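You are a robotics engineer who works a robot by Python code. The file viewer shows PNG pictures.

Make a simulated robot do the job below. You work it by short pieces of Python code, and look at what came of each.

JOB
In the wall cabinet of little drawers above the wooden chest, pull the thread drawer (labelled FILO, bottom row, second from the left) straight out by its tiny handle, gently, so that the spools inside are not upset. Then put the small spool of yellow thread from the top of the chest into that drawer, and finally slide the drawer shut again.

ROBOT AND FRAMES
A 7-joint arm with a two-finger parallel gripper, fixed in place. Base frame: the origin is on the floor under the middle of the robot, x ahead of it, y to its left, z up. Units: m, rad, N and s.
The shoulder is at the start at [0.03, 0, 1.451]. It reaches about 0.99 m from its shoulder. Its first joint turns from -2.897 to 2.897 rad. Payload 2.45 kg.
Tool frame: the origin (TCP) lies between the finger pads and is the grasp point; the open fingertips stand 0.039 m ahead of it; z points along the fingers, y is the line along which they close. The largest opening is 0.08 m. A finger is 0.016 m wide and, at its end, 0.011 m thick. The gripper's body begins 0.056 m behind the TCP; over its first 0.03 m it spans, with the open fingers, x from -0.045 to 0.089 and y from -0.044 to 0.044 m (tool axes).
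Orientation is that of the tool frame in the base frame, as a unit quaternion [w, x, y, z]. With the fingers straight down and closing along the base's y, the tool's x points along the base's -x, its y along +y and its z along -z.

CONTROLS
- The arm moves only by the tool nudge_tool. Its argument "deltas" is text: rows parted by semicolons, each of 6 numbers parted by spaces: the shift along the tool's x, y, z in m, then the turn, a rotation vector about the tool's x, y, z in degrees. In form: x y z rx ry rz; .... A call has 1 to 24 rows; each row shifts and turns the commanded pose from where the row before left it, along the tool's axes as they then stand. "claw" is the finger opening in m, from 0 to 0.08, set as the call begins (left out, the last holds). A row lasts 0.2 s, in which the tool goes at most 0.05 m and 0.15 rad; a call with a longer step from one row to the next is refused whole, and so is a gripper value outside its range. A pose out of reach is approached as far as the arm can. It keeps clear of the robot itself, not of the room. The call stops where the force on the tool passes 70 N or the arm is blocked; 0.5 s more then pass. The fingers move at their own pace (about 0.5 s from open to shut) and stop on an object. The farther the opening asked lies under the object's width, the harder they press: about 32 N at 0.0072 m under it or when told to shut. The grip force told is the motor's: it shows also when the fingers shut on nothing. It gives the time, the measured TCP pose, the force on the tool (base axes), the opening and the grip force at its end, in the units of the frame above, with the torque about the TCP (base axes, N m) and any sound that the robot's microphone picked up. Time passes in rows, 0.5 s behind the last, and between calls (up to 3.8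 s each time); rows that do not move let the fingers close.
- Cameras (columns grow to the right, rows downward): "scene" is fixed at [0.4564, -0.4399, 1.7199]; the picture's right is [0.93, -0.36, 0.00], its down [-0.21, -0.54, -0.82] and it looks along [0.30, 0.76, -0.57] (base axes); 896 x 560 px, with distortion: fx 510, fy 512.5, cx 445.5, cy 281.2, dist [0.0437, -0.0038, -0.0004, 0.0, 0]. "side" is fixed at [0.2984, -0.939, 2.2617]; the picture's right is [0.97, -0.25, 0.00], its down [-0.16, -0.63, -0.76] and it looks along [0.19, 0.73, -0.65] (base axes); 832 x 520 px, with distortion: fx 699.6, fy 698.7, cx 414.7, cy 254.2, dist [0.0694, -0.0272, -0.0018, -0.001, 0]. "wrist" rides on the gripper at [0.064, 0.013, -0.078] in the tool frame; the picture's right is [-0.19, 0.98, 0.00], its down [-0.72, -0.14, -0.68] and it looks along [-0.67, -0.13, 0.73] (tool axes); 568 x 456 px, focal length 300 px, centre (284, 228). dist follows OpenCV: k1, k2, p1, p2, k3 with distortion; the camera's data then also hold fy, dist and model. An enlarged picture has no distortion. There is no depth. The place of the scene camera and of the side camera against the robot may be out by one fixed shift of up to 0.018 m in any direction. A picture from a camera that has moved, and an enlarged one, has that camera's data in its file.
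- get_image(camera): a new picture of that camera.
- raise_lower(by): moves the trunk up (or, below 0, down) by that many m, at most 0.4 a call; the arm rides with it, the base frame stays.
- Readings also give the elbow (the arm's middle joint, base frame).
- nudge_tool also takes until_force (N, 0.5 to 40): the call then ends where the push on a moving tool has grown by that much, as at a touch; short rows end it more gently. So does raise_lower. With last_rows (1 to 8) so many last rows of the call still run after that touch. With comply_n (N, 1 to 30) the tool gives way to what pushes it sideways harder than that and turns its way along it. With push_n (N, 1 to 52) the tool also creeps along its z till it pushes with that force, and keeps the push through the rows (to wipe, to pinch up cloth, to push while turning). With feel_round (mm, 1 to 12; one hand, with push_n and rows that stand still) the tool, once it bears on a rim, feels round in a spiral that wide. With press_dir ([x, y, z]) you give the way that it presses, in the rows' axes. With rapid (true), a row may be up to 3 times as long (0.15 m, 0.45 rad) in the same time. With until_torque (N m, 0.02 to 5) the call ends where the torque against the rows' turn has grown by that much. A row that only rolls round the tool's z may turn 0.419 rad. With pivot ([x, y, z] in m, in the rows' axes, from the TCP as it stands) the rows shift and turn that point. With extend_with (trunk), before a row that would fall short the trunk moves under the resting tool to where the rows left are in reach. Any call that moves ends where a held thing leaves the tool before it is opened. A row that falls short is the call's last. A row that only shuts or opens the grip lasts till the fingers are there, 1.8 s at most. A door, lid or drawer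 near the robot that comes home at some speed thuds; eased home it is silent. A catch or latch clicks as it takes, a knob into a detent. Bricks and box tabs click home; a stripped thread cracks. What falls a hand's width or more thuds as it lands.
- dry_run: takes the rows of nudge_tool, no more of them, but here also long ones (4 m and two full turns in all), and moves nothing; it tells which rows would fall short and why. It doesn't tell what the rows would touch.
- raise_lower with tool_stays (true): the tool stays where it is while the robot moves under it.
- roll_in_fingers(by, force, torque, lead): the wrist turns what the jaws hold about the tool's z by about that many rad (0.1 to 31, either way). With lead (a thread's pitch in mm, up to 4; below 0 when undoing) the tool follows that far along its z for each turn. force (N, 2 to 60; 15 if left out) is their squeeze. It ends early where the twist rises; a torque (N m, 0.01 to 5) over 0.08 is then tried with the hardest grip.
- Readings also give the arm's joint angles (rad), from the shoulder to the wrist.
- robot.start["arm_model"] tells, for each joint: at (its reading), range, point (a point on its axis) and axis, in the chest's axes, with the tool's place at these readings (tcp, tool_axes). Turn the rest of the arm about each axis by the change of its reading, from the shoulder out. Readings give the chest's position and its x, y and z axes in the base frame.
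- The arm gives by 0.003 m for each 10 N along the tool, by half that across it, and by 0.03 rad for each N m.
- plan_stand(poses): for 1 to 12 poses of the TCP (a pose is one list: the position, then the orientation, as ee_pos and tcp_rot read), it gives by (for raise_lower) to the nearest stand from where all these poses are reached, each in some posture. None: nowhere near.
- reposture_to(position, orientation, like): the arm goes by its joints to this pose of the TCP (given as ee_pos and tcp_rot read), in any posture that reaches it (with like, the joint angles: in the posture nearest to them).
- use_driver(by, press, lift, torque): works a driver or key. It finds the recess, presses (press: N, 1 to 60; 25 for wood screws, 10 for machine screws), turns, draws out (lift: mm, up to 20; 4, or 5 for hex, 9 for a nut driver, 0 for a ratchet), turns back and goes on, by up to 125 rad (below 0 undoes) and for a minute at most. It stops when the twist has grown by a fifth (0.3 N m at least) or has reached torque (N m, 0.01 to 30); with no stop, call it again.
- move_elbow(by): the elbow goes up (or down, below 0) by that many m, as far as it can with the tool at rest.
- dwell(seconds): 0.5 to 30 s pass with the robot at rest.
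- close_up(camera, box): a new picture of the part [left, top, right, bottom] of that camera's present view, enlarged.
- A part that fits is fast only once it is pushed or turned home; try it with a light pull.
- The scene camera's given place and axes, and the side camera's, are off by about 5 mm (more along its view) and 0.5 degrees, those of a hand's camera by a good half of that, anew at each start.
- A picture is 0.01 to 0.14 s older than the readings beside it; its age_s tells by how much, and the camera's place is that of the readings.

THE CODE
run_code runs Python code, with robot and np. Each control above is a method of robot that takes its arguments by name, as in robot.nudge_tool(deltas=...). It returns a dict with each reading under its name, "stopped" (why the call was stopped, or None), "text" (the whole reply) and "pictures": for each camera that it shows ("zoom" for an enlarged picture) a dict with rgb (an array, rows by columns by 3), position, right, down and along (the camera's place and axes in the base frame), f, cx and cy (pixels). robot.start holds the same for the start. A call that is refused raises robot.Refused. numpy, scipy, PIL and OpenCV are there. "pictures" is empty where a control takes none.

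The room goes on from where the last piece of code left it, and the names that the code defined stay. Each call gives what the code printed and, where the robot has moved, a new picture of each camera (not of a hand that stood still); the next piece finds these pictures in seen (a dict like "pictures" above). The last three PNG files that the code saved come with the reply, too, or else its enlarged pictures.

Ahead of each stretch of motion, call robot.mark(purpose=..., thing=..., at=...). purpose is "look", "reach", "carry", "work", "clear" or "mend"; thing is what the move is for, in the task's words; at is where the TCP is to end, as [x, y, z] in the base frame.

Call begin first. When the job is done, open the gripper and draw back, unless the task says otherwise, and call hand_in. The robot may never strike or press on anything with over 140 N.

Request:
begin()

```text
The code runs in /workdir/runs/start0.
t: 0.0
ee_pos: [0.48, -0.0937, 1.4423]
tcp_rot: [0.0, 0.001, 1.0, -0.001]
ft_force: [-0.1, 0.5, 0.3]
torque: [-0.03, 0.03, 0.0]
gripper_width: 0.0801
grip_force: 0.1
joint angles: [0.152, 0.239, -0.063, 1.965, 0.017, 0.939, -0.223]
elbow: [0.1617, -0.0237, 1.8363]
trunk travel left (down, up): [-0.479, 0.061]
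chest position: [-0.0002, 0.0006, 1.4503]
chest axes: [[1.0, 0.0, -0.0003], [0.0, 1.0, 0.0], [0.0003, 0.0, 1.0]]
at 0 s; pictures: scene, wrist, side
```

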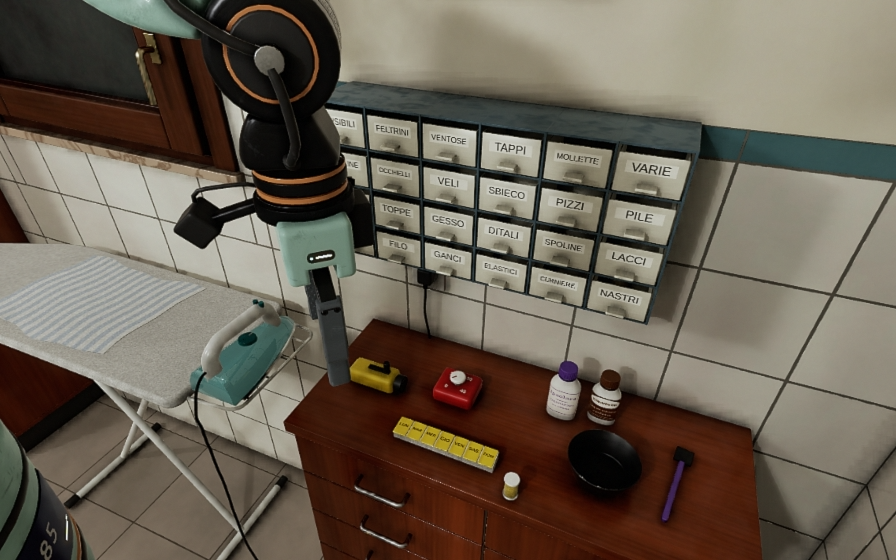

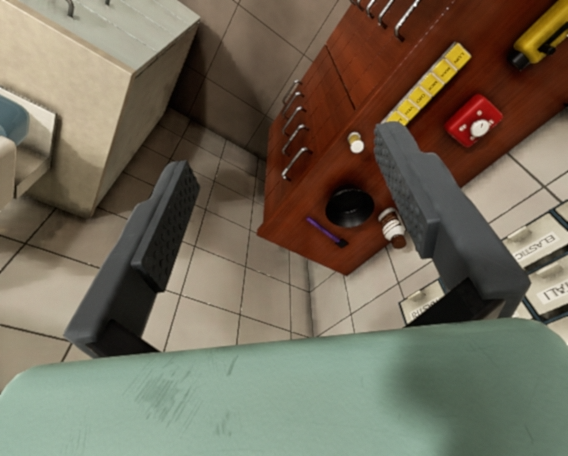

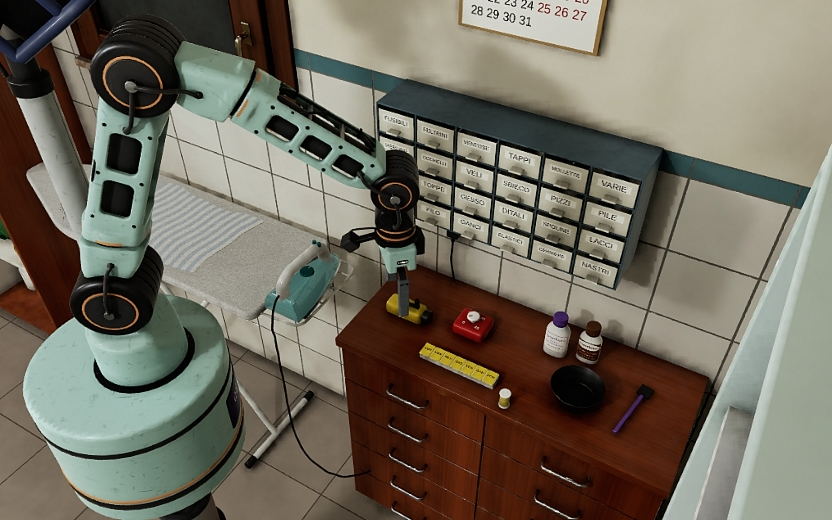

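```python
import json
print(robot.start.keys())
print(robot.start['arm_model'])
for k,v in robot.start['pictures'].items():
    print(k,{a:(b if a!='rgb' else b.shape) for a,b in v.items()})
z1=robot.close_up(camera='scene',box=[330,190,490,290])
z2=robot.close_up(camera='side',box=[375,165,515,253])
z3=robot.close_up(camera='scene',box=[440,430,590,524])
print(z1['text'])
print({a:(b if a!='rgb' else b.shape) for a,b in z1['pictures']['zoom'].items()})
```

```text
dict_keys(['stopped', 'text', 't', 'ee_pos', 'tcp_rot', 'ft_force', 'torque', 'gripper_width', 'grip_force', 'joint angles', 'elbow', 'trunk travel left (down, up)', 'chest position', 'chest axes', 'pictures', 'arm_model'])
{'at': [0.15167, 0.23894, -0.06196, 1.96472, 0.01815, 0.93846, -0.22253], 'range': [[-2.86234, 2.86234], [-1.46608, 2.05949], [-2.56563, 2.56563], [0.03491, 2.56563], [-2.86234, 2.86234], [-2.00713, 2.00713], [-3.00197, 3.00197]], 'point': [[0.0296, 0.0, -0.1728], [0.0296, 0.0, 0.0003], [0.058, -0.0044, 0.1185], [0.1619, -0.0227, 0.3851], [0.2791, -0.0485, 0.3462], [0.4795, -0.0939, 0.1958], [0.4795, -0.0939, 0.1258]], 'axis': [[0.0003, 0.0, -1.0], [0.1511, 0.9885, 0.0], [0.2337, -0.0358, 0.9716], [0.2103, 0.9775, -0.0146], [0.7869, -0.1781, -0.5908], [0.2208, 0.9753, 0.0001], [0.0004, 0.0, -1.0]], 'slides': [False, False, False, False, False, False, False], 'tcp': [0.4795, -0.0939, -0.0079], 'tool_axes': [[-1.0, 0.0, -0.0004], [0.0, 1.0, 0.0], [0.0004, 0.0, -1.0]]}
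scene {'position': array([ 0.4564, -0.4399,  1.7199]), 'right': array([ 0.9315, -0.3638,  0.    ]), 'down': array([-0.2091, -0.5353, -0.8184]), 'along': array([ 0.2977,  0.7623, -0.5746]), 'f': 510.0, 'cx': 445.5, 'cy': 281.2, 'fy': 512.5, 'dist': array([ 0.0437, -0.0038, -0.0004,  0.    ,  0.    ]), 'model': 'radial', 'age_s': 0.083, 'rgb': (560, 896, 3)}
wrist {'position': array([ 0.4166, -0.0837,  1.5197]), 'right': array([1.919e-01, 9.814e-01, 2.000e-04]), 'down': array([ 0.7184, -0.1406,  0.6813]), 'along': array([ 0.6687, -0.1307, -0.732 ]), 'f': 300.1, 'cx': 284.0, 'cy': 228.0, 'age_s': 0.038, 'rgb': (456, 568, 3)}
side {'position': array([ 0.2984, -0.939 ,  2.2617]), 'right': array([ 0.9677, -0.252 ,  0.    ]), 'down': array([-0.1639, -0.6295, -0.7595]), 'along': array([ 0.1914,  0.735 , -0.6505]), 'f': 699.6, 'cx': 414.7, 'cy': 254.2, 'fy': 698.7, 'dist': array([ 0.0694, -0.0272, -0.0018, -0.001 ,  0.    ]), 'model': 'radial', 'age_s': 0.102, 'rgb': (520, 832, 3)}
5.61 times; it has an f, cx and cy of its own
{'position': array([ 0.4564, -0.4399,  1.7199]), 'right': array([ 0.9315, -0.3638,  0.    ]), 'down': array([-0.2091, -0.5353, -0.8184]), 'along': array([ 0.2977,  0.7623, -0.5746]), 'f': 2861.4, 'cx': 646.5, 'cy': 511.1, 'age_s': 0.083, 'rgb': (563, 896, 3)}
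at 0 s; pictures: 002_zoom.png, 003_zoom.png, 004_zoom.png
```

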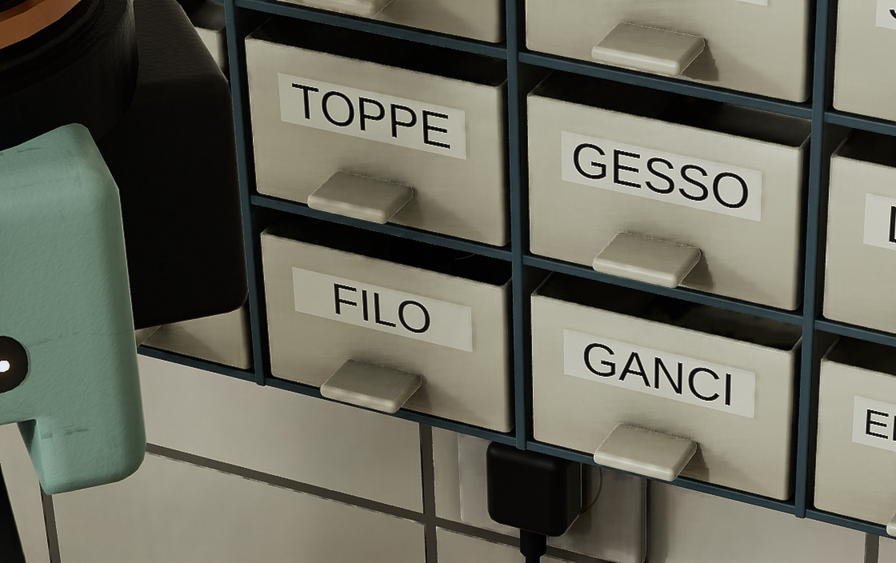

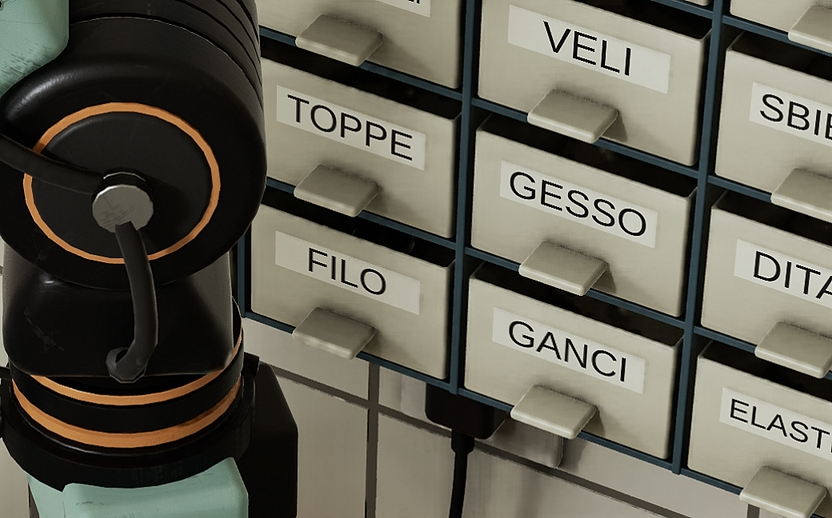

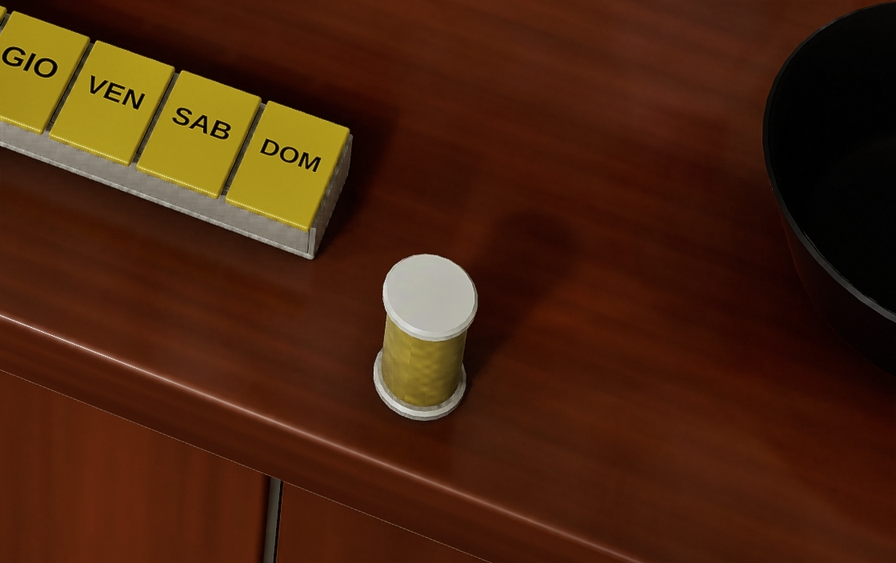

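```python
import cv2
from PIL import Image
from scipy.spatial.transform import Rotation as Rot
def ray(c,u,v):
    fx=c['f']; fy=c.get('fy',fx)
    if 'dist' in c:
        K=np.array([[fx,0,c['cx']],[0,fy,c['cy']],[0,0,1]])
        p=cv2.undistortPoints(np.array([[[u,v]]],float),K,np.array(c['dist'],float))[0,0]
    else:
        p=[(u-c['cx'])/fx,(v-c['cy'])/fy]
    d=np.array(c['right'])*p[0]+np.array(c['down'])*p[1]+np.array(c['along'])
    return np.array(c['position'],float),d/np.linalg.norm(d)
def tri(*obs):
    A=np.zeros((3,3));b=np.zeros(3);rs=[]
    for c,u,v in obs:
        o,d=ray(c,u,v);M=np.eye(3)-np.outer(d,d);A+=M;b+=M@o;rs.append((o,M))
    p=np.linalg.solve(A,b)
    return p,[round(float(np.linalg.norm(M@(p-o))),4) for o,M in rs]
def proj(c,p):
    q=np.array(p)-c['position'];x=q@c['right']/(q@c['along']);y=q@c['down']/(q@c['along'])
    if 'dist' in c:
        k1,k2,p1,p2,k3=c['dist'];r2=x*x+y*y;f=1+k1*r2+k2*r2*r2+k3*r2**3
        x,y=x*f+2*p1*x*y+p2*(r2+2*x*x),y*f+p1*(r2+2*y*y)+2*p2*x*y
    return np.array([c['cx']+c['f']*x,c['cy']+c.get('fy',c['f'])*y])
def onplane(c,u,v,p0,n):
    o,d=ray(c,u,v);n=np.array(n,float);return o+d*((np.array(p0)-o)@n)/(d@n)
np.set_printoptions(precision=4,suppress=True,linewidth=150)
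Z1=z1['pictures']['zoom'];Z2=z2['pictures']['zoom'];Z3=z3['pictures']['zoom']
S0=robot.start['pictures']
def zoom(cam,box): return robot.close_up(camera=cam,box=box)['pictures']['zoom']
for nm,a,b in [('FILO label TL',(293,266),(276,230)),('label TR',(471,309),(421,280)),('label BR',(472,353),(420,316)),('label BL',(295,308),(276,265)),
 ('GANCI TL',(564,328),(493,307)),('GANCI TR',(756,374),(645,360)),('GANCI BR',(753,419),(642,396)),('GANCI BL',(564,372),(492,342)),
 ('TOPPE TL',(279,73),(276,85)),('TOPPE BR',(466,160),(425,171)),('GESSO TL',(562,130),(501,160)),('GESSO BR',(761,222),(654,249)),
 ('hand FL',(321,388),(292,333)),('hand FR',(394,408),(351,354)),('hand BR',(423,377),(375,329)),('hand BL',(351,359),(317,307))]:
    print(nm,*tri((Z1,*a),(Z2,*b)))
Z4=zoom('side',[440,355,580,443])
Z5=zoom('wrist',[310,105,405,181])
Z6=zoom('scene',[530,220,700,326])
```

```text
FILO label TL [0.6739 0.4601 1.1886] [0.006, 0.006]
label TR [0.7342 0.4368 1.1684] [0.0053, 0.0053]
label BR [0.7326 0.4322 1.1522] [0.0055, 0.0055]
label BL [0.6715 0.4513 1.1762] [0.0062, 0.0062]
GANCI TL [0.7609 0.4123 1.1673] [0.0041, 0.0041]
GANCI TR [0.8219 0.3782 1.1526] [0.0024, 0.0024]
GANCI BR [0.822  0.3794 1.1317] [0.0028, 0.0028]
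GANCI BL [0.7607 0.4118 1.1484] [0.0044, 0.0044]
TOPPE TL [0.6726 0.4544 1.2694] [0.0053, 0.0053]
TOPPE BR [0.7283 0.4175 1.2416] [0.005, 0.005]
GESSO TL [0.7552 0.3948 1.2587] [0.0039, 0.0039]
GESSO BR [0.8128 0.3562 1.2301] [0.0026, 0.0026]
hand FL [0.6752 0.4364 1.1491] [0.006, 0.006]
hand FR [0.7019 0.4343 1.1345] [0.0057, 0.0057]
hand BR [0.7163 0.4447 1.1383] [0.0052, 0.0052]
hand BL [0.6922 0.4564 1.1458] [0.0057, 0.0057]
at 0 s; pictures: 005_zoom.png, 006_zoom.png, 007_zoom.png
```

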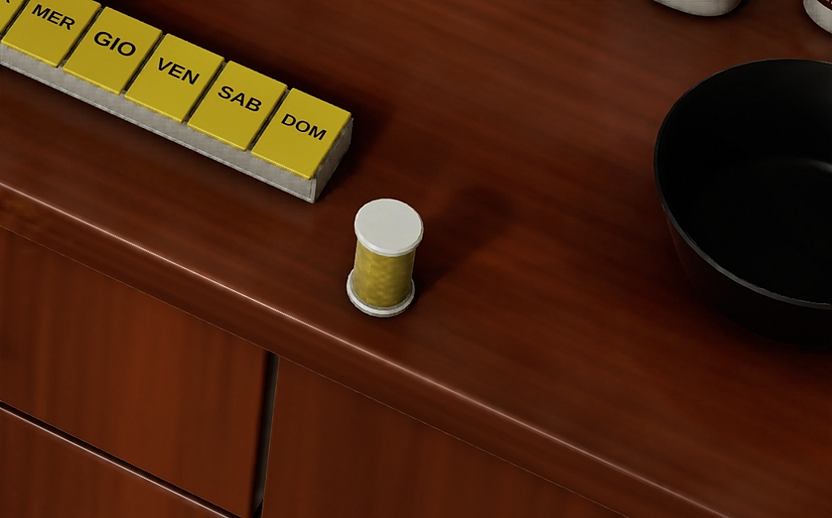

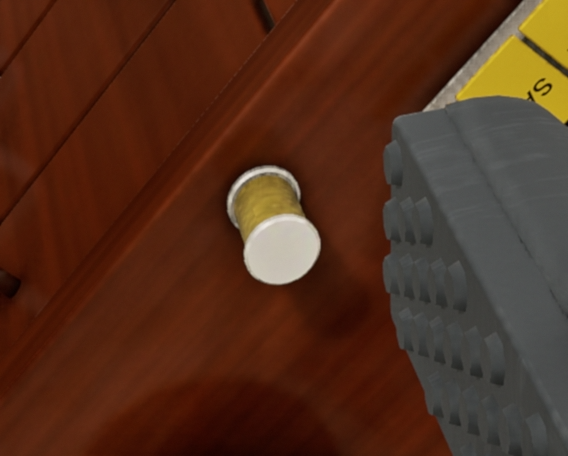

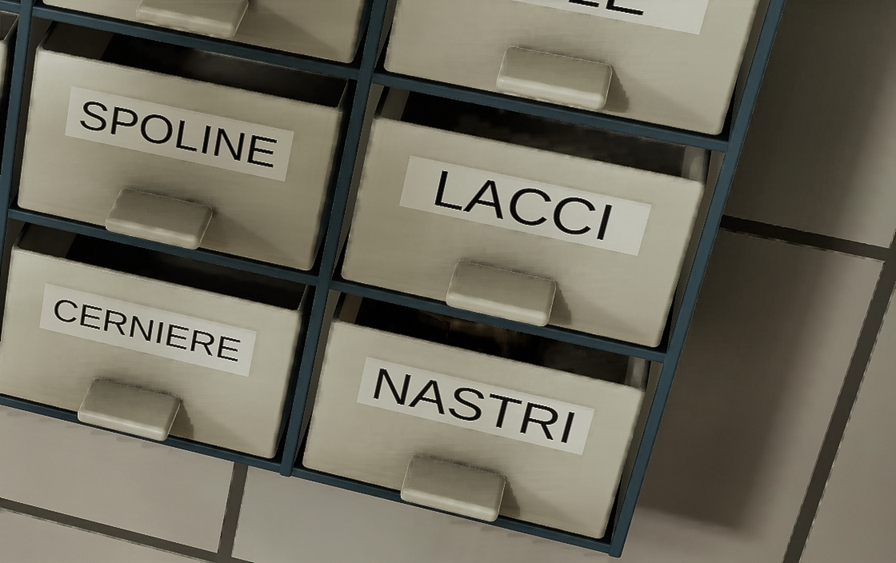

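```python
print(tri((Z3,430,294),(Z4,389,224)),tri((Z3,430,294),(Z5,282,251)),tri((Z4,389,224),(Z5,282,251)))
Z7=zoom('wrist',[458,200,568,330])
Z8=zoom('scene',[440,200,590,294])
Z9=zoom('side',[470,190,620,290])
```

```text
(array([0.7587, 0.0083, 0.9442]), [0.0066, 0.0066]) (array([0.7544, 0.0117, 0.9308]), [0.0026, 0.0026]) (array([0.7608, 0.0139, 0.9322]), [0.0091, 0.0091])
at 0 s; pictures: 008_zoom.png, 009_zoom.png, 010_zoom.png
```

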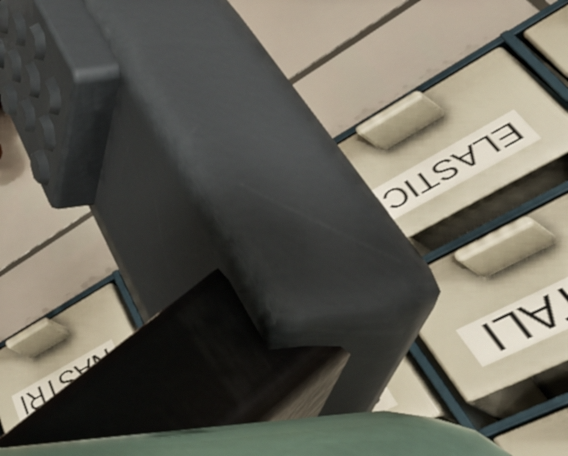

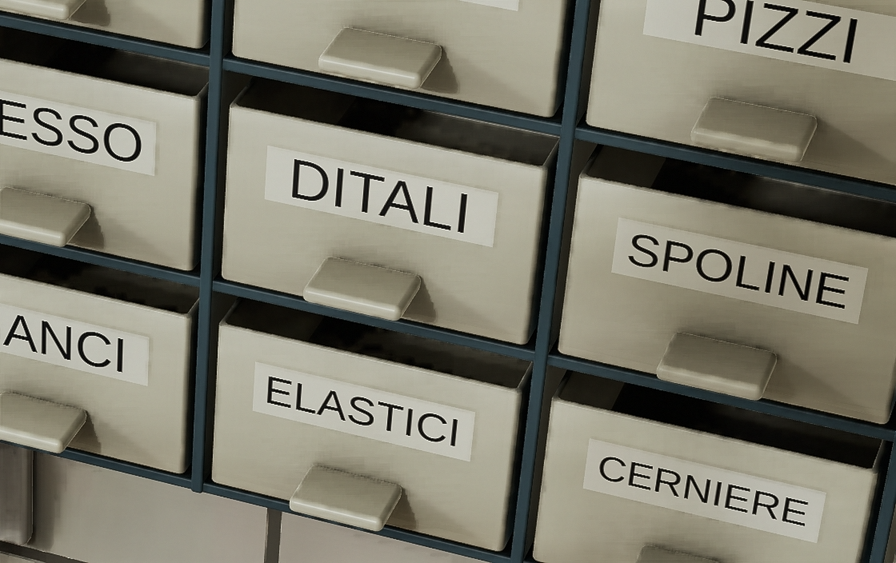

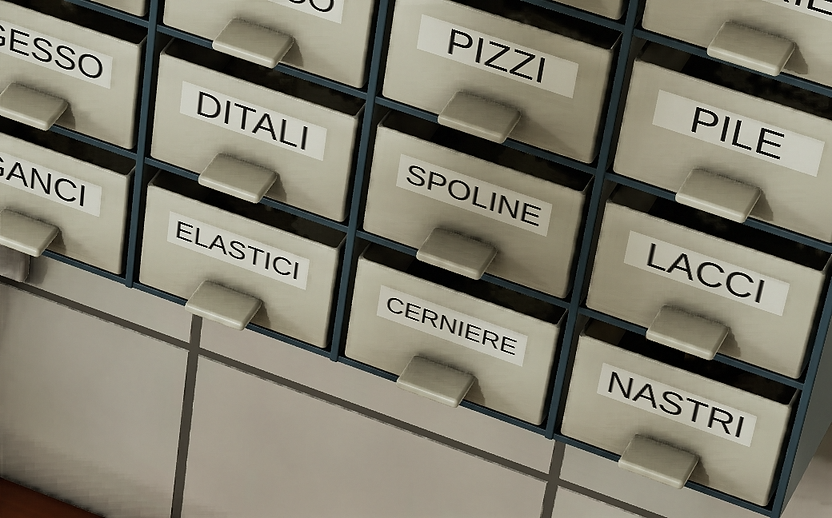

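```python
Z10=zoom('wrist',[370,0,568,160])
Z11=zoom('scene',[310,345,530,483])
Z12=zoom('side',[345,280,530,396])
```

```text
at 0 s; pictures: 011_zoom.png, 012_zoom.png, 013_zoom.png
```

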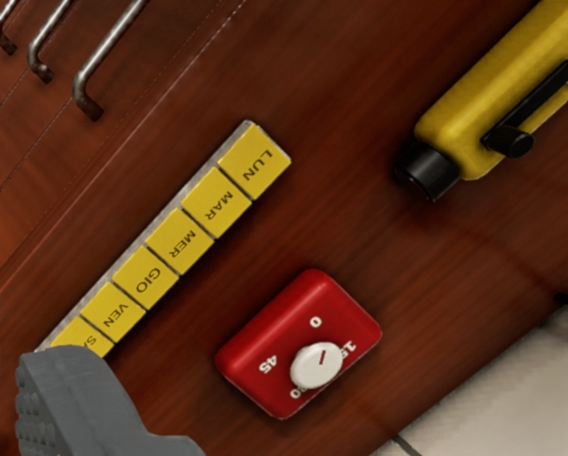

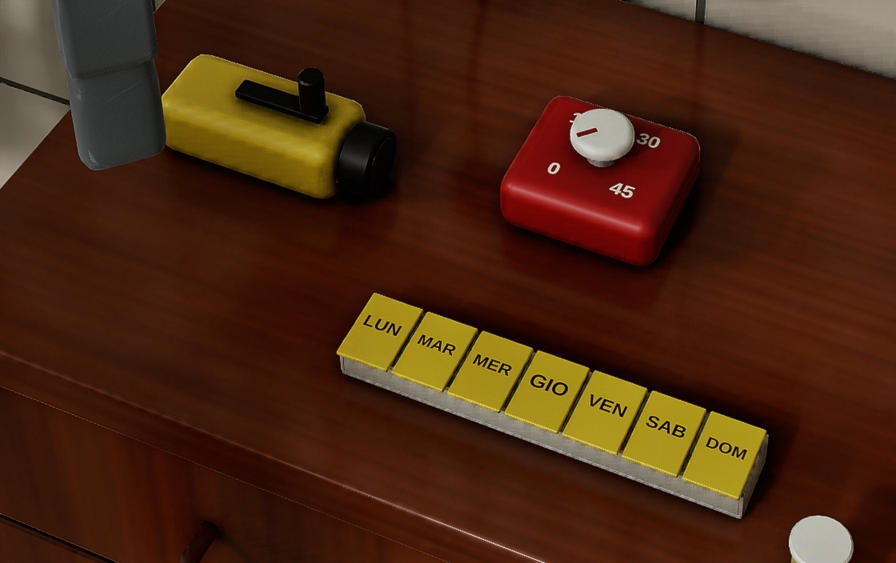

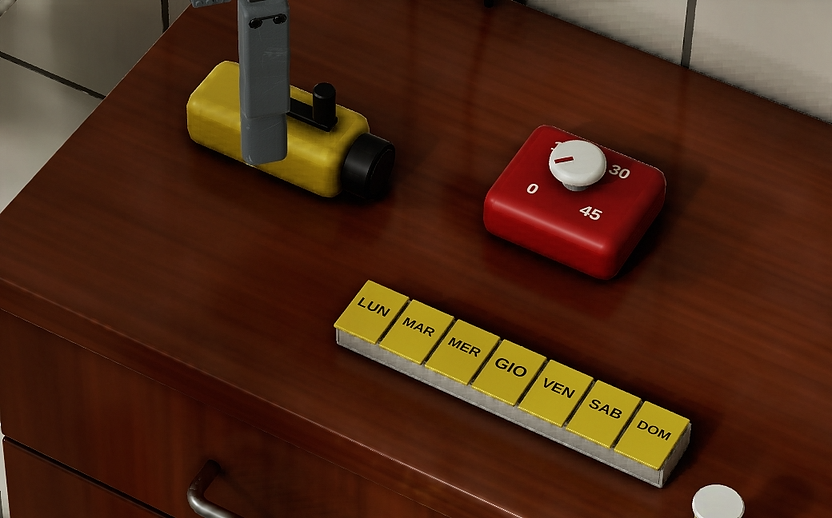

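```python
from scipy.optimize import least_squares
LAB=[] # (camkey, cam, i,j, corner, u,v)
def addlab(k,c,i,j,pts):
    for n,p in enumerate(pts):
        if p is not None: LAB.append((k,c,i,j,n,p[0],p[1]))
addlab('scene',Z1,0,0,[(293,266),(471,309),(472,353),(295,308)]);addlab('scene',Z1,1,0,[(564,328),(756,374),(753,419),(564,372)])
addlab('scene',Z1,0,1,[(279,73),(465,111),(466,160),(281,120)]);addlab('scene',Z1,1,1,[(562,130),(764,170),(761,222),(562,179)])
addlab('side',Z2,0,0,[(276,230),(421,280),(420,316),(276,265)]);addlab('side',Z2,1,0,[(493,307),(645,360),(642,396),(492,342)])
addlab('side',Z2,0,1,[(276,85),(426,133),(425,171),(277,121)]);addlab('side',Z2,1,1,[(501,160),(659,211),(654,249),(499,197)])
addlab('scene',Z6,3,1,[(72,86),(294,130),(286,182),(65,135)]);addlab('scene',Z6,4,1,[(409,156),(651,204),(639,257),(400,206)])
addlab('scene',Z6,3,0,[(45,283),(255,331),(249,377),(40,327)]);addlab('scene',Z6,4,0,[(367,357),(595,408),(585,456),(358,402)])
addlab('scene',Z8,2,1,[(267,146),(498,192),(494,247),(265,199)]);addlab('scene',Z8,2,0,[(255,361),(475,412),(471,462),(253,410)])
addlab('scene',Z8,3,1,[(618,217),(868,268),(858,325),(611,272)]);addlab('scene',Z8,3,0,[(590,438),(827,492),(819,544),(583,488)])
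addlab('side',Z9,2,1,[(182,82),(328,128),(324,162),(180,114)]);addlab('side',Z9,2,0,[(169,211),(310,259),(306,290),(167,242)])
addlab('side',Z9,3,1,[(401,153),(553,204),(547,237),(396,186)]);addlab('side',Z9,3,0,[(381,285),(529,336),(523,368),(377,316)])
addlab('side',Z9,4,1,[(630,230),(790,283),(782,318),(623,263)]);addlab('side',Z9,4,0,[(603,361),(758,416),(750,448),(597,393)])
addlab('wrist',Z7,2,0,[(541,138),None,None,(514,110)]);addlab('wrist',Z7,2,1,[None,(484,367),(456,331),None])
FREE={'spool':[('scene',Z3,430,294),('side',Z4,389,224),('wrist',Z5,282,251)],
'p1':[('scene',Z11,337,353),('side',Z12,333,326),('wrist',Z10,252,123)],
'p2':[('scene',Z11,374,293),('side',Z12,368,280),('wrist',Z10,291,161)],
't0':[('scene',Z11,553,169),('side',Z12,532,189),('wrist',Z10,316,322)],
't45':[('scene',Z11,622,190),('side',Z12,591,213),('wrist',Z10,268,364)],
'gio':[('scene',Z11,549,386),('side',Z12,511,367),('wrist',Z10,148,279)]}
def corr(k,c,x):
    i={'scene':0,'side':6,'wrist':12}[k]
    R=np.array([c['right'],c['down'],c['along']]).T
    R2=R@Rot.from_rotvec(x[i+3:i+6]).as_matrix()
    d={a:b for a,b in c.items() if a!='rgb'}
    d['position']=c['position']+R@x[i:i+3]+(x[18:21] if k!='wrist' else 0)
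    d['right'],d['down'],d['along']=R2.T
    return d
def labpt(x,i,j,n):
    o=x[21:24];a=x[24];px,pz,w,h=x[25:29]
    e=np.array([np.cos(a),np.sin(a),0])
    s=[(-1,1),(1,1),(1,-1),(-1,-1)][n]
    return o+e*(i*px+s[0]*w/2)+np.array([0,0,j*pz+s[1]*h/2])
KNOWN=[]
def res(x):
    r=[]
    for k,c,i,j,n,u,v in LAB:
        r+=list((proj(corr(k,c,x),labpt(x,i,j,n))-[u,v])/1.5)
    for m,(nm,obs) in enumerate(FREE.items()):
        for k,c,u,v in obs: r+=list((proj(corr(k,c,x),x[29+3*m:32+3*m])-[u,v])/1.5)
    for k,c,u,v,p,s in KNOWN: r+=list((proj(corr(k,c,x),p)-[u,v])/s)
    for i,s in((0,1),(6,1),(12,.55)):
        r+=list(x[i:i+3]/(np.array([.003,.003,.006])*s))+list(x[i+3:i+6]/(.006*s))
    r+=list(x[18:21]/.008)
    return np.array(r)
def fit():
    x0=np.r_[np.zeros(21),0.70,0.44,1.17,-0.45,0.1,0.085,0.07,0.02,np.concatenate([tri(*[o[1:] for o in obs])[0] for obs in FREE.values()])]
    s=least_squares(res,x0,x_scale=0.01,loss='soft_l1')
    sd=np.sqrt(np.diag(np.linalg.inv(s.jac.T@s.jac)))
    x=s.x
    print('rms',np.sqrt(np.mean(res(x)**2)),'max',np.abs(res(x)).max())
    print('cams',x[:18].reshape(3,6),x[18:21]);print('cab',x[21:29],'\nsd',sd[21:29],np.degrees(x[24]))
    for m,nm in enumerate(FREE): print(nm,x[29+3*m:32+3*m],sd[29+3*m:32+3*m])
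    return x
X=fit()
```

```text
rms 0.4870292571839934 max 1.7819653213332458
cams [[-0.      0.0014  0.0003  0.0045  0.0041 -0.0022]
 [-0.0001 -0.0001  0.     -0.0043 -0.0031 -0.0019]
 [ 0.0002  0.0002 -0.0007  0.0005  0.0013  0.0017]] [-0.0024 -0.004  -0.0129]
cab [ 0.6825  0.3813  1.1978 -0.7815  0.1039  0.0743  0.0694  0.018 ] 
sd [0.0044 0.0054 0.0044 0.004  0.001  0.0007 0.0007 0.0002] -44.77450494427569
spool [0.7631 0.0153 0.9109] [0.0045 0.0032 0.0067]
p1 [0.6007 0.2034 0.8914] [0.0038 0.0049 0.0077]
p2 [0.6291 0.2335 0.8898] [0.004  0.0053 0.0078]
t0 [0.7387 0.2679 0.9025] [0.0048 0.0059 0.0078]
t45 [0.766  0.2403 0.9032] [0.0049 0.0054 0.0076]
gio [0.6897 0.1494 0.8903] [0.0042 0.0044 0.0075]
at 0 s; pictures: none, as the robot has not moved
```

```python
def frame(x):
    a=x[24];e=np.array([np.cos(a),np.sin(a),0]);n=np.array([np.sin(a),-np.cos(a),0]);return x[21:24].copy(),e,n
O,E,N=frame(X);UP=np.array([0,0,1.])
def loc(p): return np.array([(p-O)@E,(p-O)@N,p[2]-O[2]])
c1=corr('scene',Z1,X);c2=corr('side',Z2,X)
print(E,N)
for nm,uv in [('face TL',(261,232)),('TR',(504,288)),('BR',(506,432)),('BL',(270,375)),('h BL',(351,359)),('h BR',(423,377)),('cell TL',(252,205)),('cell TR',(514,266)),('cell BR',(516,437))]:
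    print(nm,loc(onplane(c1,*uv,O,N)))
zb=onplane(c1,351,359,O,N)[2]
for nm,uv in [('h FL',(322,385)),('h FR',(396,403))]:
    print(nm,loc(onplane(c1,*uv,[0,0,zb],UP)))
for nm,uv in [('h BL',(317,307)),('h BR',(375,329))]: print(nm,loc(onplane(c2,*uv,O,N)))
for nm,uv in [('h FL',(293,331)),('h FR',(351,352))]: print(nm,loc(onplane(c2,*uv,[0,0,zb],UP)))
cs=corr('scene',S0['scene'],X);cd=corr('side',S0['side'],X)
top=onplane(cs,700,153,O,N);print('cab top right front',loc(top),'back',loc(onplane(cs,702,122,top,UP)))
for nm,uv in [('chest FL',(285,422)),('BL',(374,319)),('BR',(750,430))]:print(nm,loc(onplane(cs,*uv,[0,0,0.87],UP)))
c3=corr('scene',Z3,X);sp=X[29:32]
print('spool',loc(sp),'dia',94/Z3['f']*((sp-c3['position'])@c3['along']))
for h in (.036,.04,.045,.05):print(h,proj(c3,sp-[0,0,h]))
Z13=zoom('scene',[370,238,426,273]);Z14=zoom('side',[408,205,458,236])
```

```text
[ 0.7099 -0.7043  0.    ] [-0.7043 -0.7099  0.    ]
face TL [-0.0463 -0.      0.02  ]
TR [ 0.0472 -0.      0.0196]
BR [ 0.0464 -0.     -0.0386]
BL [-0.0475  0.     -0.0388]
h BL [-0.0137 -0.     -0.0237]
h BR [ 0.0147 -0.     -0.024 ]
cell TL [-0.049 -0.     0.03 ]
cell TR [0.0511 0.     0.029 ]
cell BR [ 0.0502 -0.     -0.0396]
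h FL [-0.0148  0.0192 -0.0237]
h FR [ 0.014   0.0192 -0.0237]
h BL [-0.0143 -0.     -0.0237]
h BR [ 0.0139  0.     -0.0245]
h FL [-0.0148  0.0196 -0.0237]
h FR [ 0.0132  0.0196 -0.0237]
cab top right front [0.4698 0.     0.2543] back [ 0.469  -0.1402  0.2543]
chest FL [-0.1551  0.2345 -0.3278]
BL [-0.1553 -0.1267 -0.3278]
BR [ 0.7122 -0.1249 -0.3278]
spool [ 0.315   0.2031 -0.2869] dia 0.02753151778377779
0.036 [420.6735 366.1583]
0.04 [419.6559 374.    ]
0.045 [418.3909 383.7475]
0.05 [417.1337 393.4349]
at 0 s; pictures: 014_zoom.png, 015_zoom.png
```

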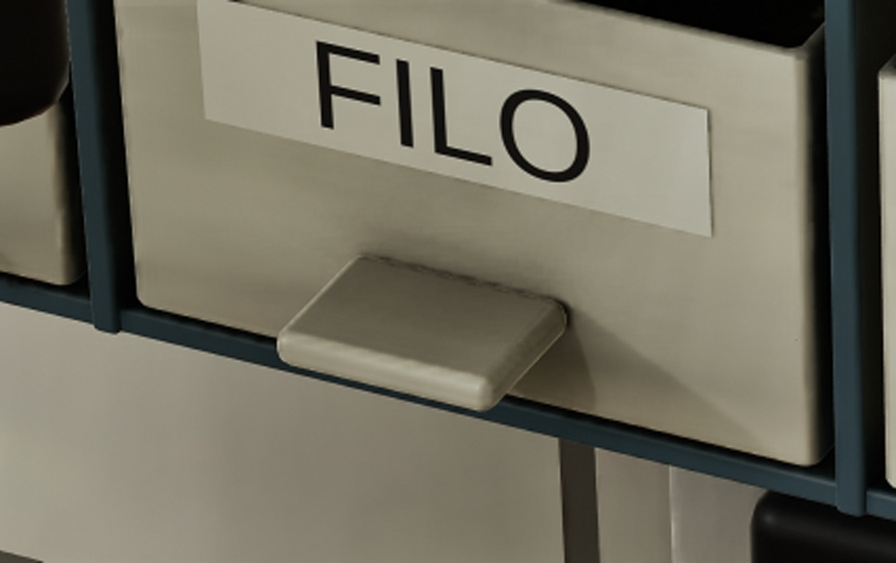

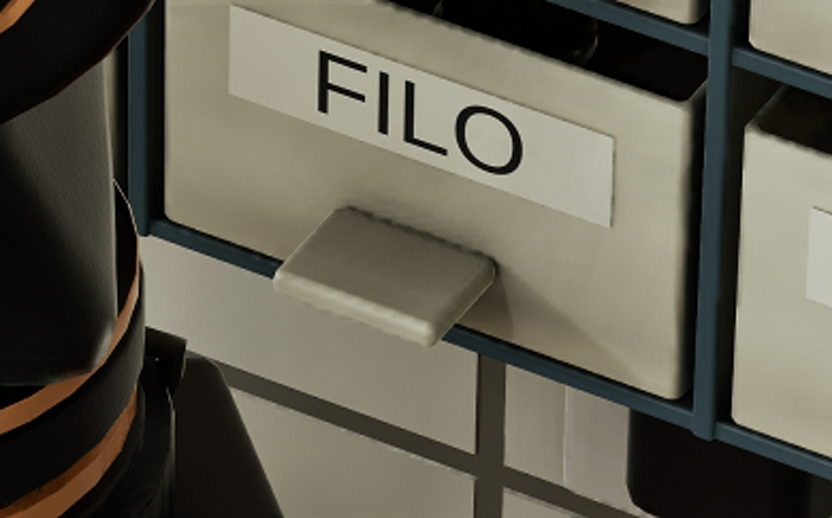

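```python
def Rq(q): return Rot.from_quat([q[1],q[2],q[3],q[0]])
def qR(R): q=R.as_quat();return [q[3],q[0],q[1],q[2]]
last=robot.start
def pose(): return np.array(last['ee_pos'],float),Rq(last['tcp_rot'])
def W(e,n,z): return O+E*e+N*n+UP*z
def ori(phi):
    f=np.radians(phi);z=-N*np.sin(f)-UP*np.cos(f);x=N*np.cos(f)-UP*np.sin(f)
    return Rot.from_matrix(np.array([x,np.cross(z,x),z]).T)
def rows_from(poses,start=None):
    p,R=start or pose();out=[]
    for p2,R2 in poses:
        out.append(np.r_[R.inv().apply(p2-p),np.degrees((R.inv()*R2).as_rotvec())]);p,R=p2,R2
    return out
def txt(rows): return '; '.join(' '.join('%.5f'%v for v in r) for r in rows)
def ease(n):
    t=np.arange(1,n+1)/n;return t*t*(3-2*t)
def line(p1,R1,n,start=None,ctrl=()):
    p0,R0=start or pose();rv=(R0.inv()*R1).as_rotvec()
    P=np.array([p0,*ctrl,p1]);ts=np.linspace(0,1,400)
    from scipy.special import comb
    k=len(P)-1;C=sum(np.outer(comb(k,i)*ts**i*(1-ts)**(k-i),P[i]) for i in range(k+1))
    L=np.r_[0,np.cumsum(np.linalg.norm(np.diff(C,axis=0),axis=1))]+ts*1e-9
    return [(np.array([np.interp(s*L[-1],L,C[:,j]) for j in range(3)]),R0*Rot.from_rotvec(rv*s)) for s in ease(n)]
def go(poses,**kw):
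    global last
    r=robot.nudge_tool(deltas=txt(rows_from(poses)),**kw);last=r;print(r['text']);print('loc',loc(pose()[0]));return r
w=S0['wrist'];p,R=pose()
print('cam in tool',R.inv().apply(w['position']-p))
for uv,s in [((187,161),-1),((200,183),-1),((376,125),1),((374,152),1),((163,292),-1),((420,258),1),((433,218),1)]:
    print(uv,R.inv().apply(onplane(w,*uv,p+R.apply([0,.04*s,0]),R.apply([0,1,0]))-p))
pre=W(0,0.09,0.03)
ps=line(pre,ori(45),18)
rr=np.array(rows_from(ps));print(np.linalg.norm(rr[:,:3],axis=1).max(),np.linalg.norm(rr[:,3:],axis=1).max())
print(robot.dry_run(deltas=txt(rows_from(ps+[(W(0,.035,0),ori(45)),(W(0,.13,0),ori(45)),(W(.315,.25,-.2),ori(35)),(W(.315,.22,-.28),ori(35)),(W(0,.1,.1),ori(35)),(W(0,.06,.02),ori(35))])))['text'])
_=zoom('scene',[160,160,420,400]);_=zoom('side',[320,140,480,330])
```

```text
cam in tool [ 0.0634  0.0097 -0.0774]
(187, 161) [ 0.0097 -0.04    0.0289]
(200, 183) [-0.0028 -0.04    0.0314]
(376, 125) [-0.0023  0.04    0.0547]
(374, 152) [-0.0181  0.04    0.058 ]
(163, 292) [-0.0035 -0.04   -0.0246]
(420, 258) [-0.0192  0.04   -0.0111]
(433, 218) [ 0.002   0.04   -0.0147]
0.04017919409753615 5.233623331378146
every row is in reach
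at 0 s; pictures: scene, wrist, side, 017_zoom.png, 018_zoom.png
```

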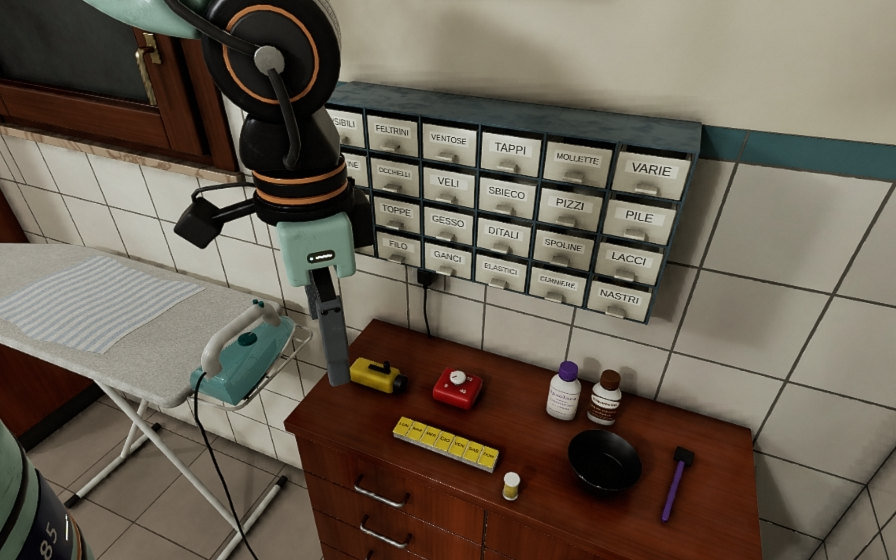

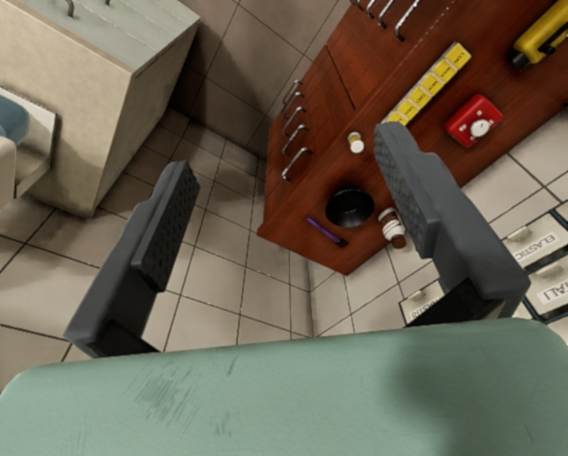

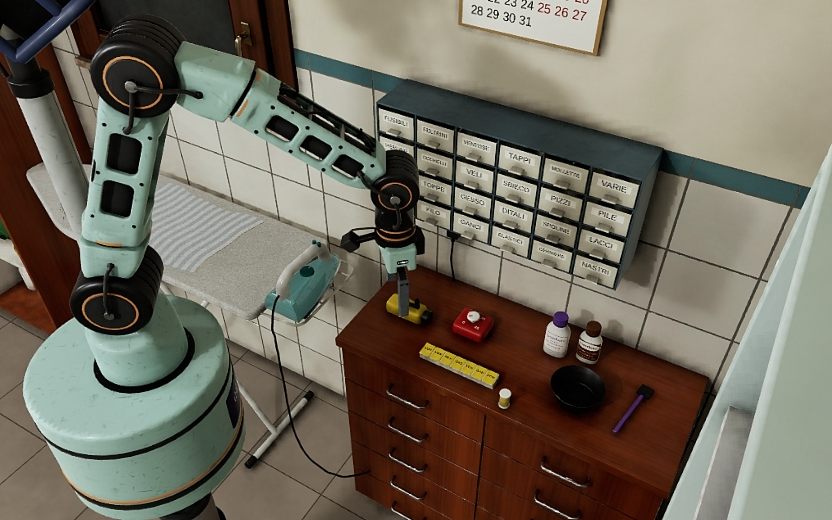

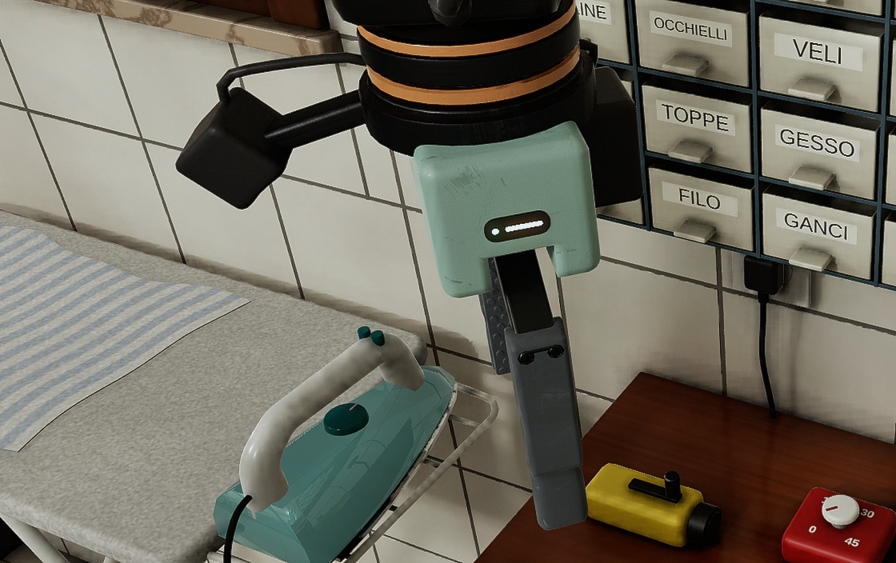

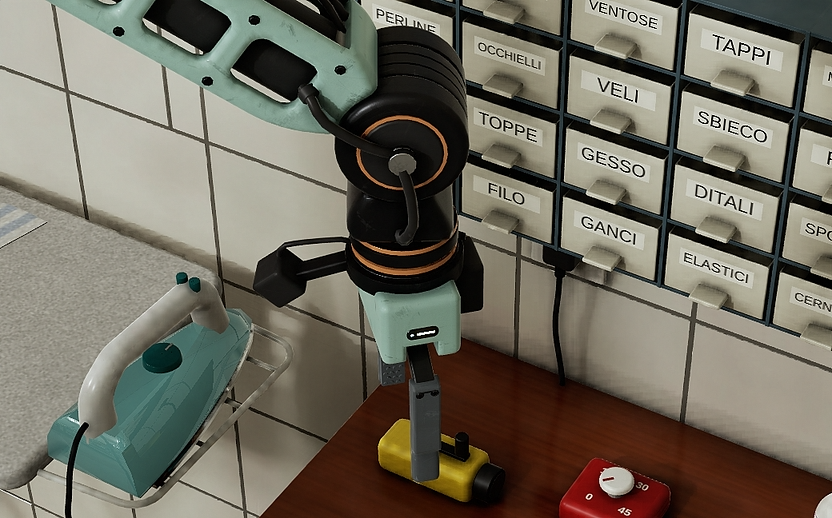

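```python
F0L=zoom('wrist',[70,150,257,300]);F0R=zoom('wrist',[325,115,512,265])
P0=pose()
```

```text
at 0 s; pictures: 020_zoom.png, 021_zoom.png
```

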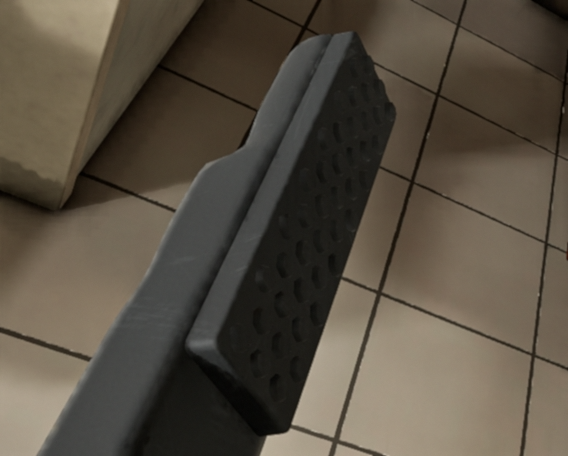

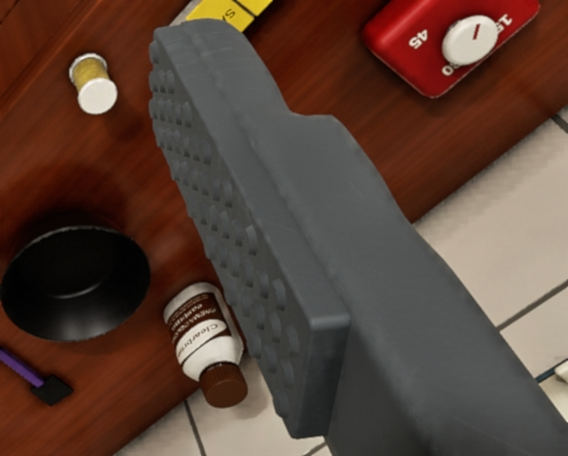

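```python
pre=W(0,0.085,0.025)
robot.mark(purpose='reach',thing='handle of the FILO drawer',at=list(map(float,W(0,0.04,0.0))))
r=go(line(pre,ori(45),18),claw=0.046)
```

```text
t: 4.3
ee_pos: [0.6219, 0.3206, 1.2243]
tcp_rot: [0.354, -0.357, 0.851, 0.15]
ft_force: [0.3, -0.2, 0.0]
torque: [0.04, -0.01, 0.01]
gripper_width: 0.046
grip_force: 0.1
joint angles: [-0.026, 0.946, 0.524, 1.815, 0.035, -0.246, -0.632]
elbow: [0.3783, 0.0293, 1.6594]
joints allow a turn about the tool's z of: [5.585, -5.061]
trunk travel left (down, up): [-0.479, 0.061]
chest position: [-0.0001, 0.0005, 1.4503]
chest axes: [[1.0, 0.0, -0.0003], [0.0, 1.0, 0.0001], [0.0003, -0.0001, 1.0]]
loc [-0.0002  0.0858  0.0265]
at 4 s; pictures: scene, wrist, side
```

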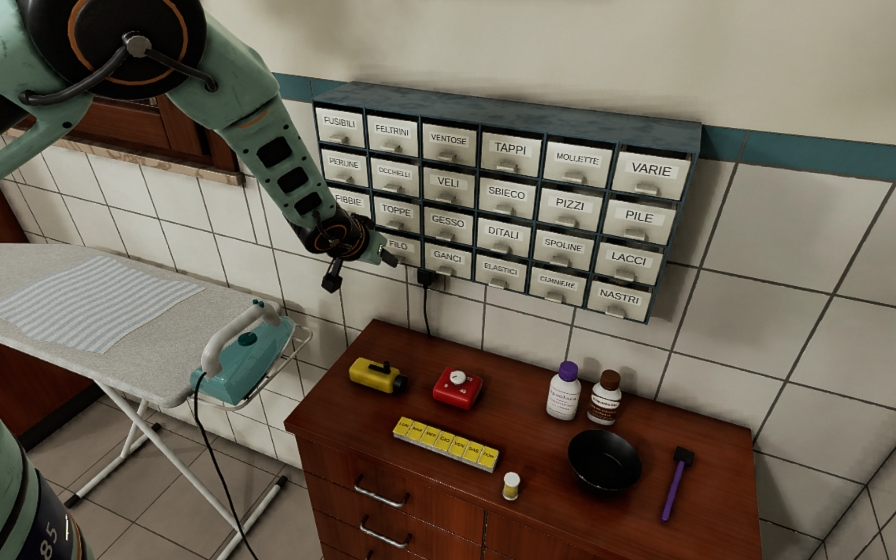

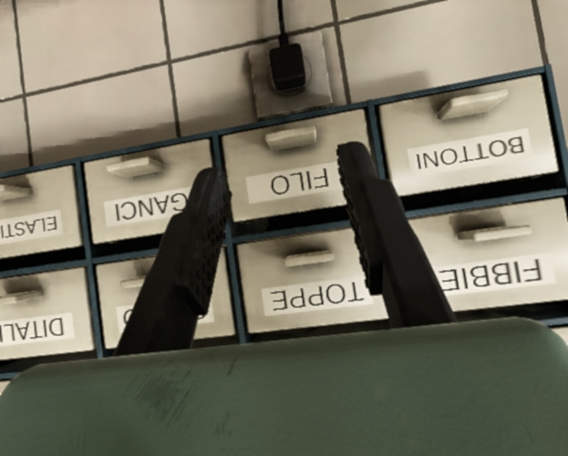

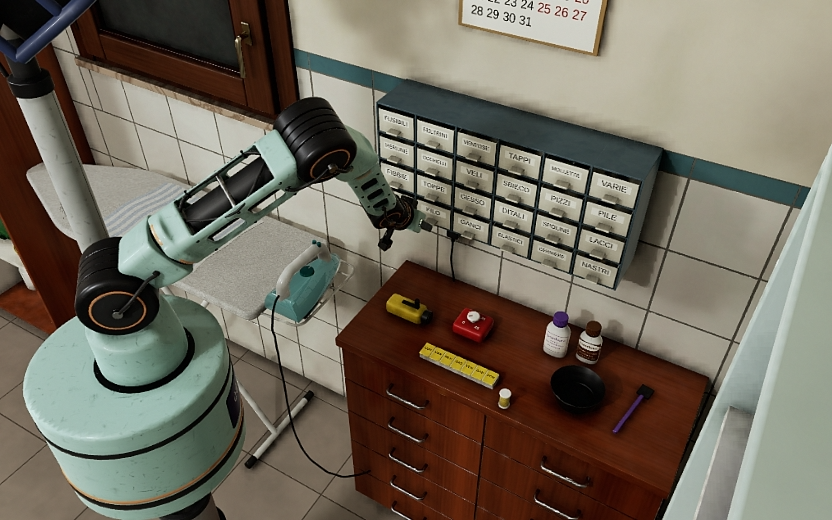

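```python
P1=pose();S1=dict(seen)
A1=zoom('wrist',[180,110,400,320]);A2=zoom('scene',[340,215,450,284]);A3=zoom('side',[385,190,475,246])
def save(c,nm,s=1,g=1.0):
    im=(255*(c['rgb']/255.)**g).astype(np.uint8)
    if s!=1: im=cv2.resize(im,None,fx=s,fy=s,interpolation=cv2.INTER_CUBIC)
    Image.fromarray(im).save(nm)
save(A1,'a1.png',2,.6);save(A2,'a2.png',1,.7);save(S1['wrist'],'a3.png',2,.8)
print(A1['rgb'].shape)
```

```text
(456, 568, 3)
at 4 s; pictures: a1.png, a2.png, a3.png
```

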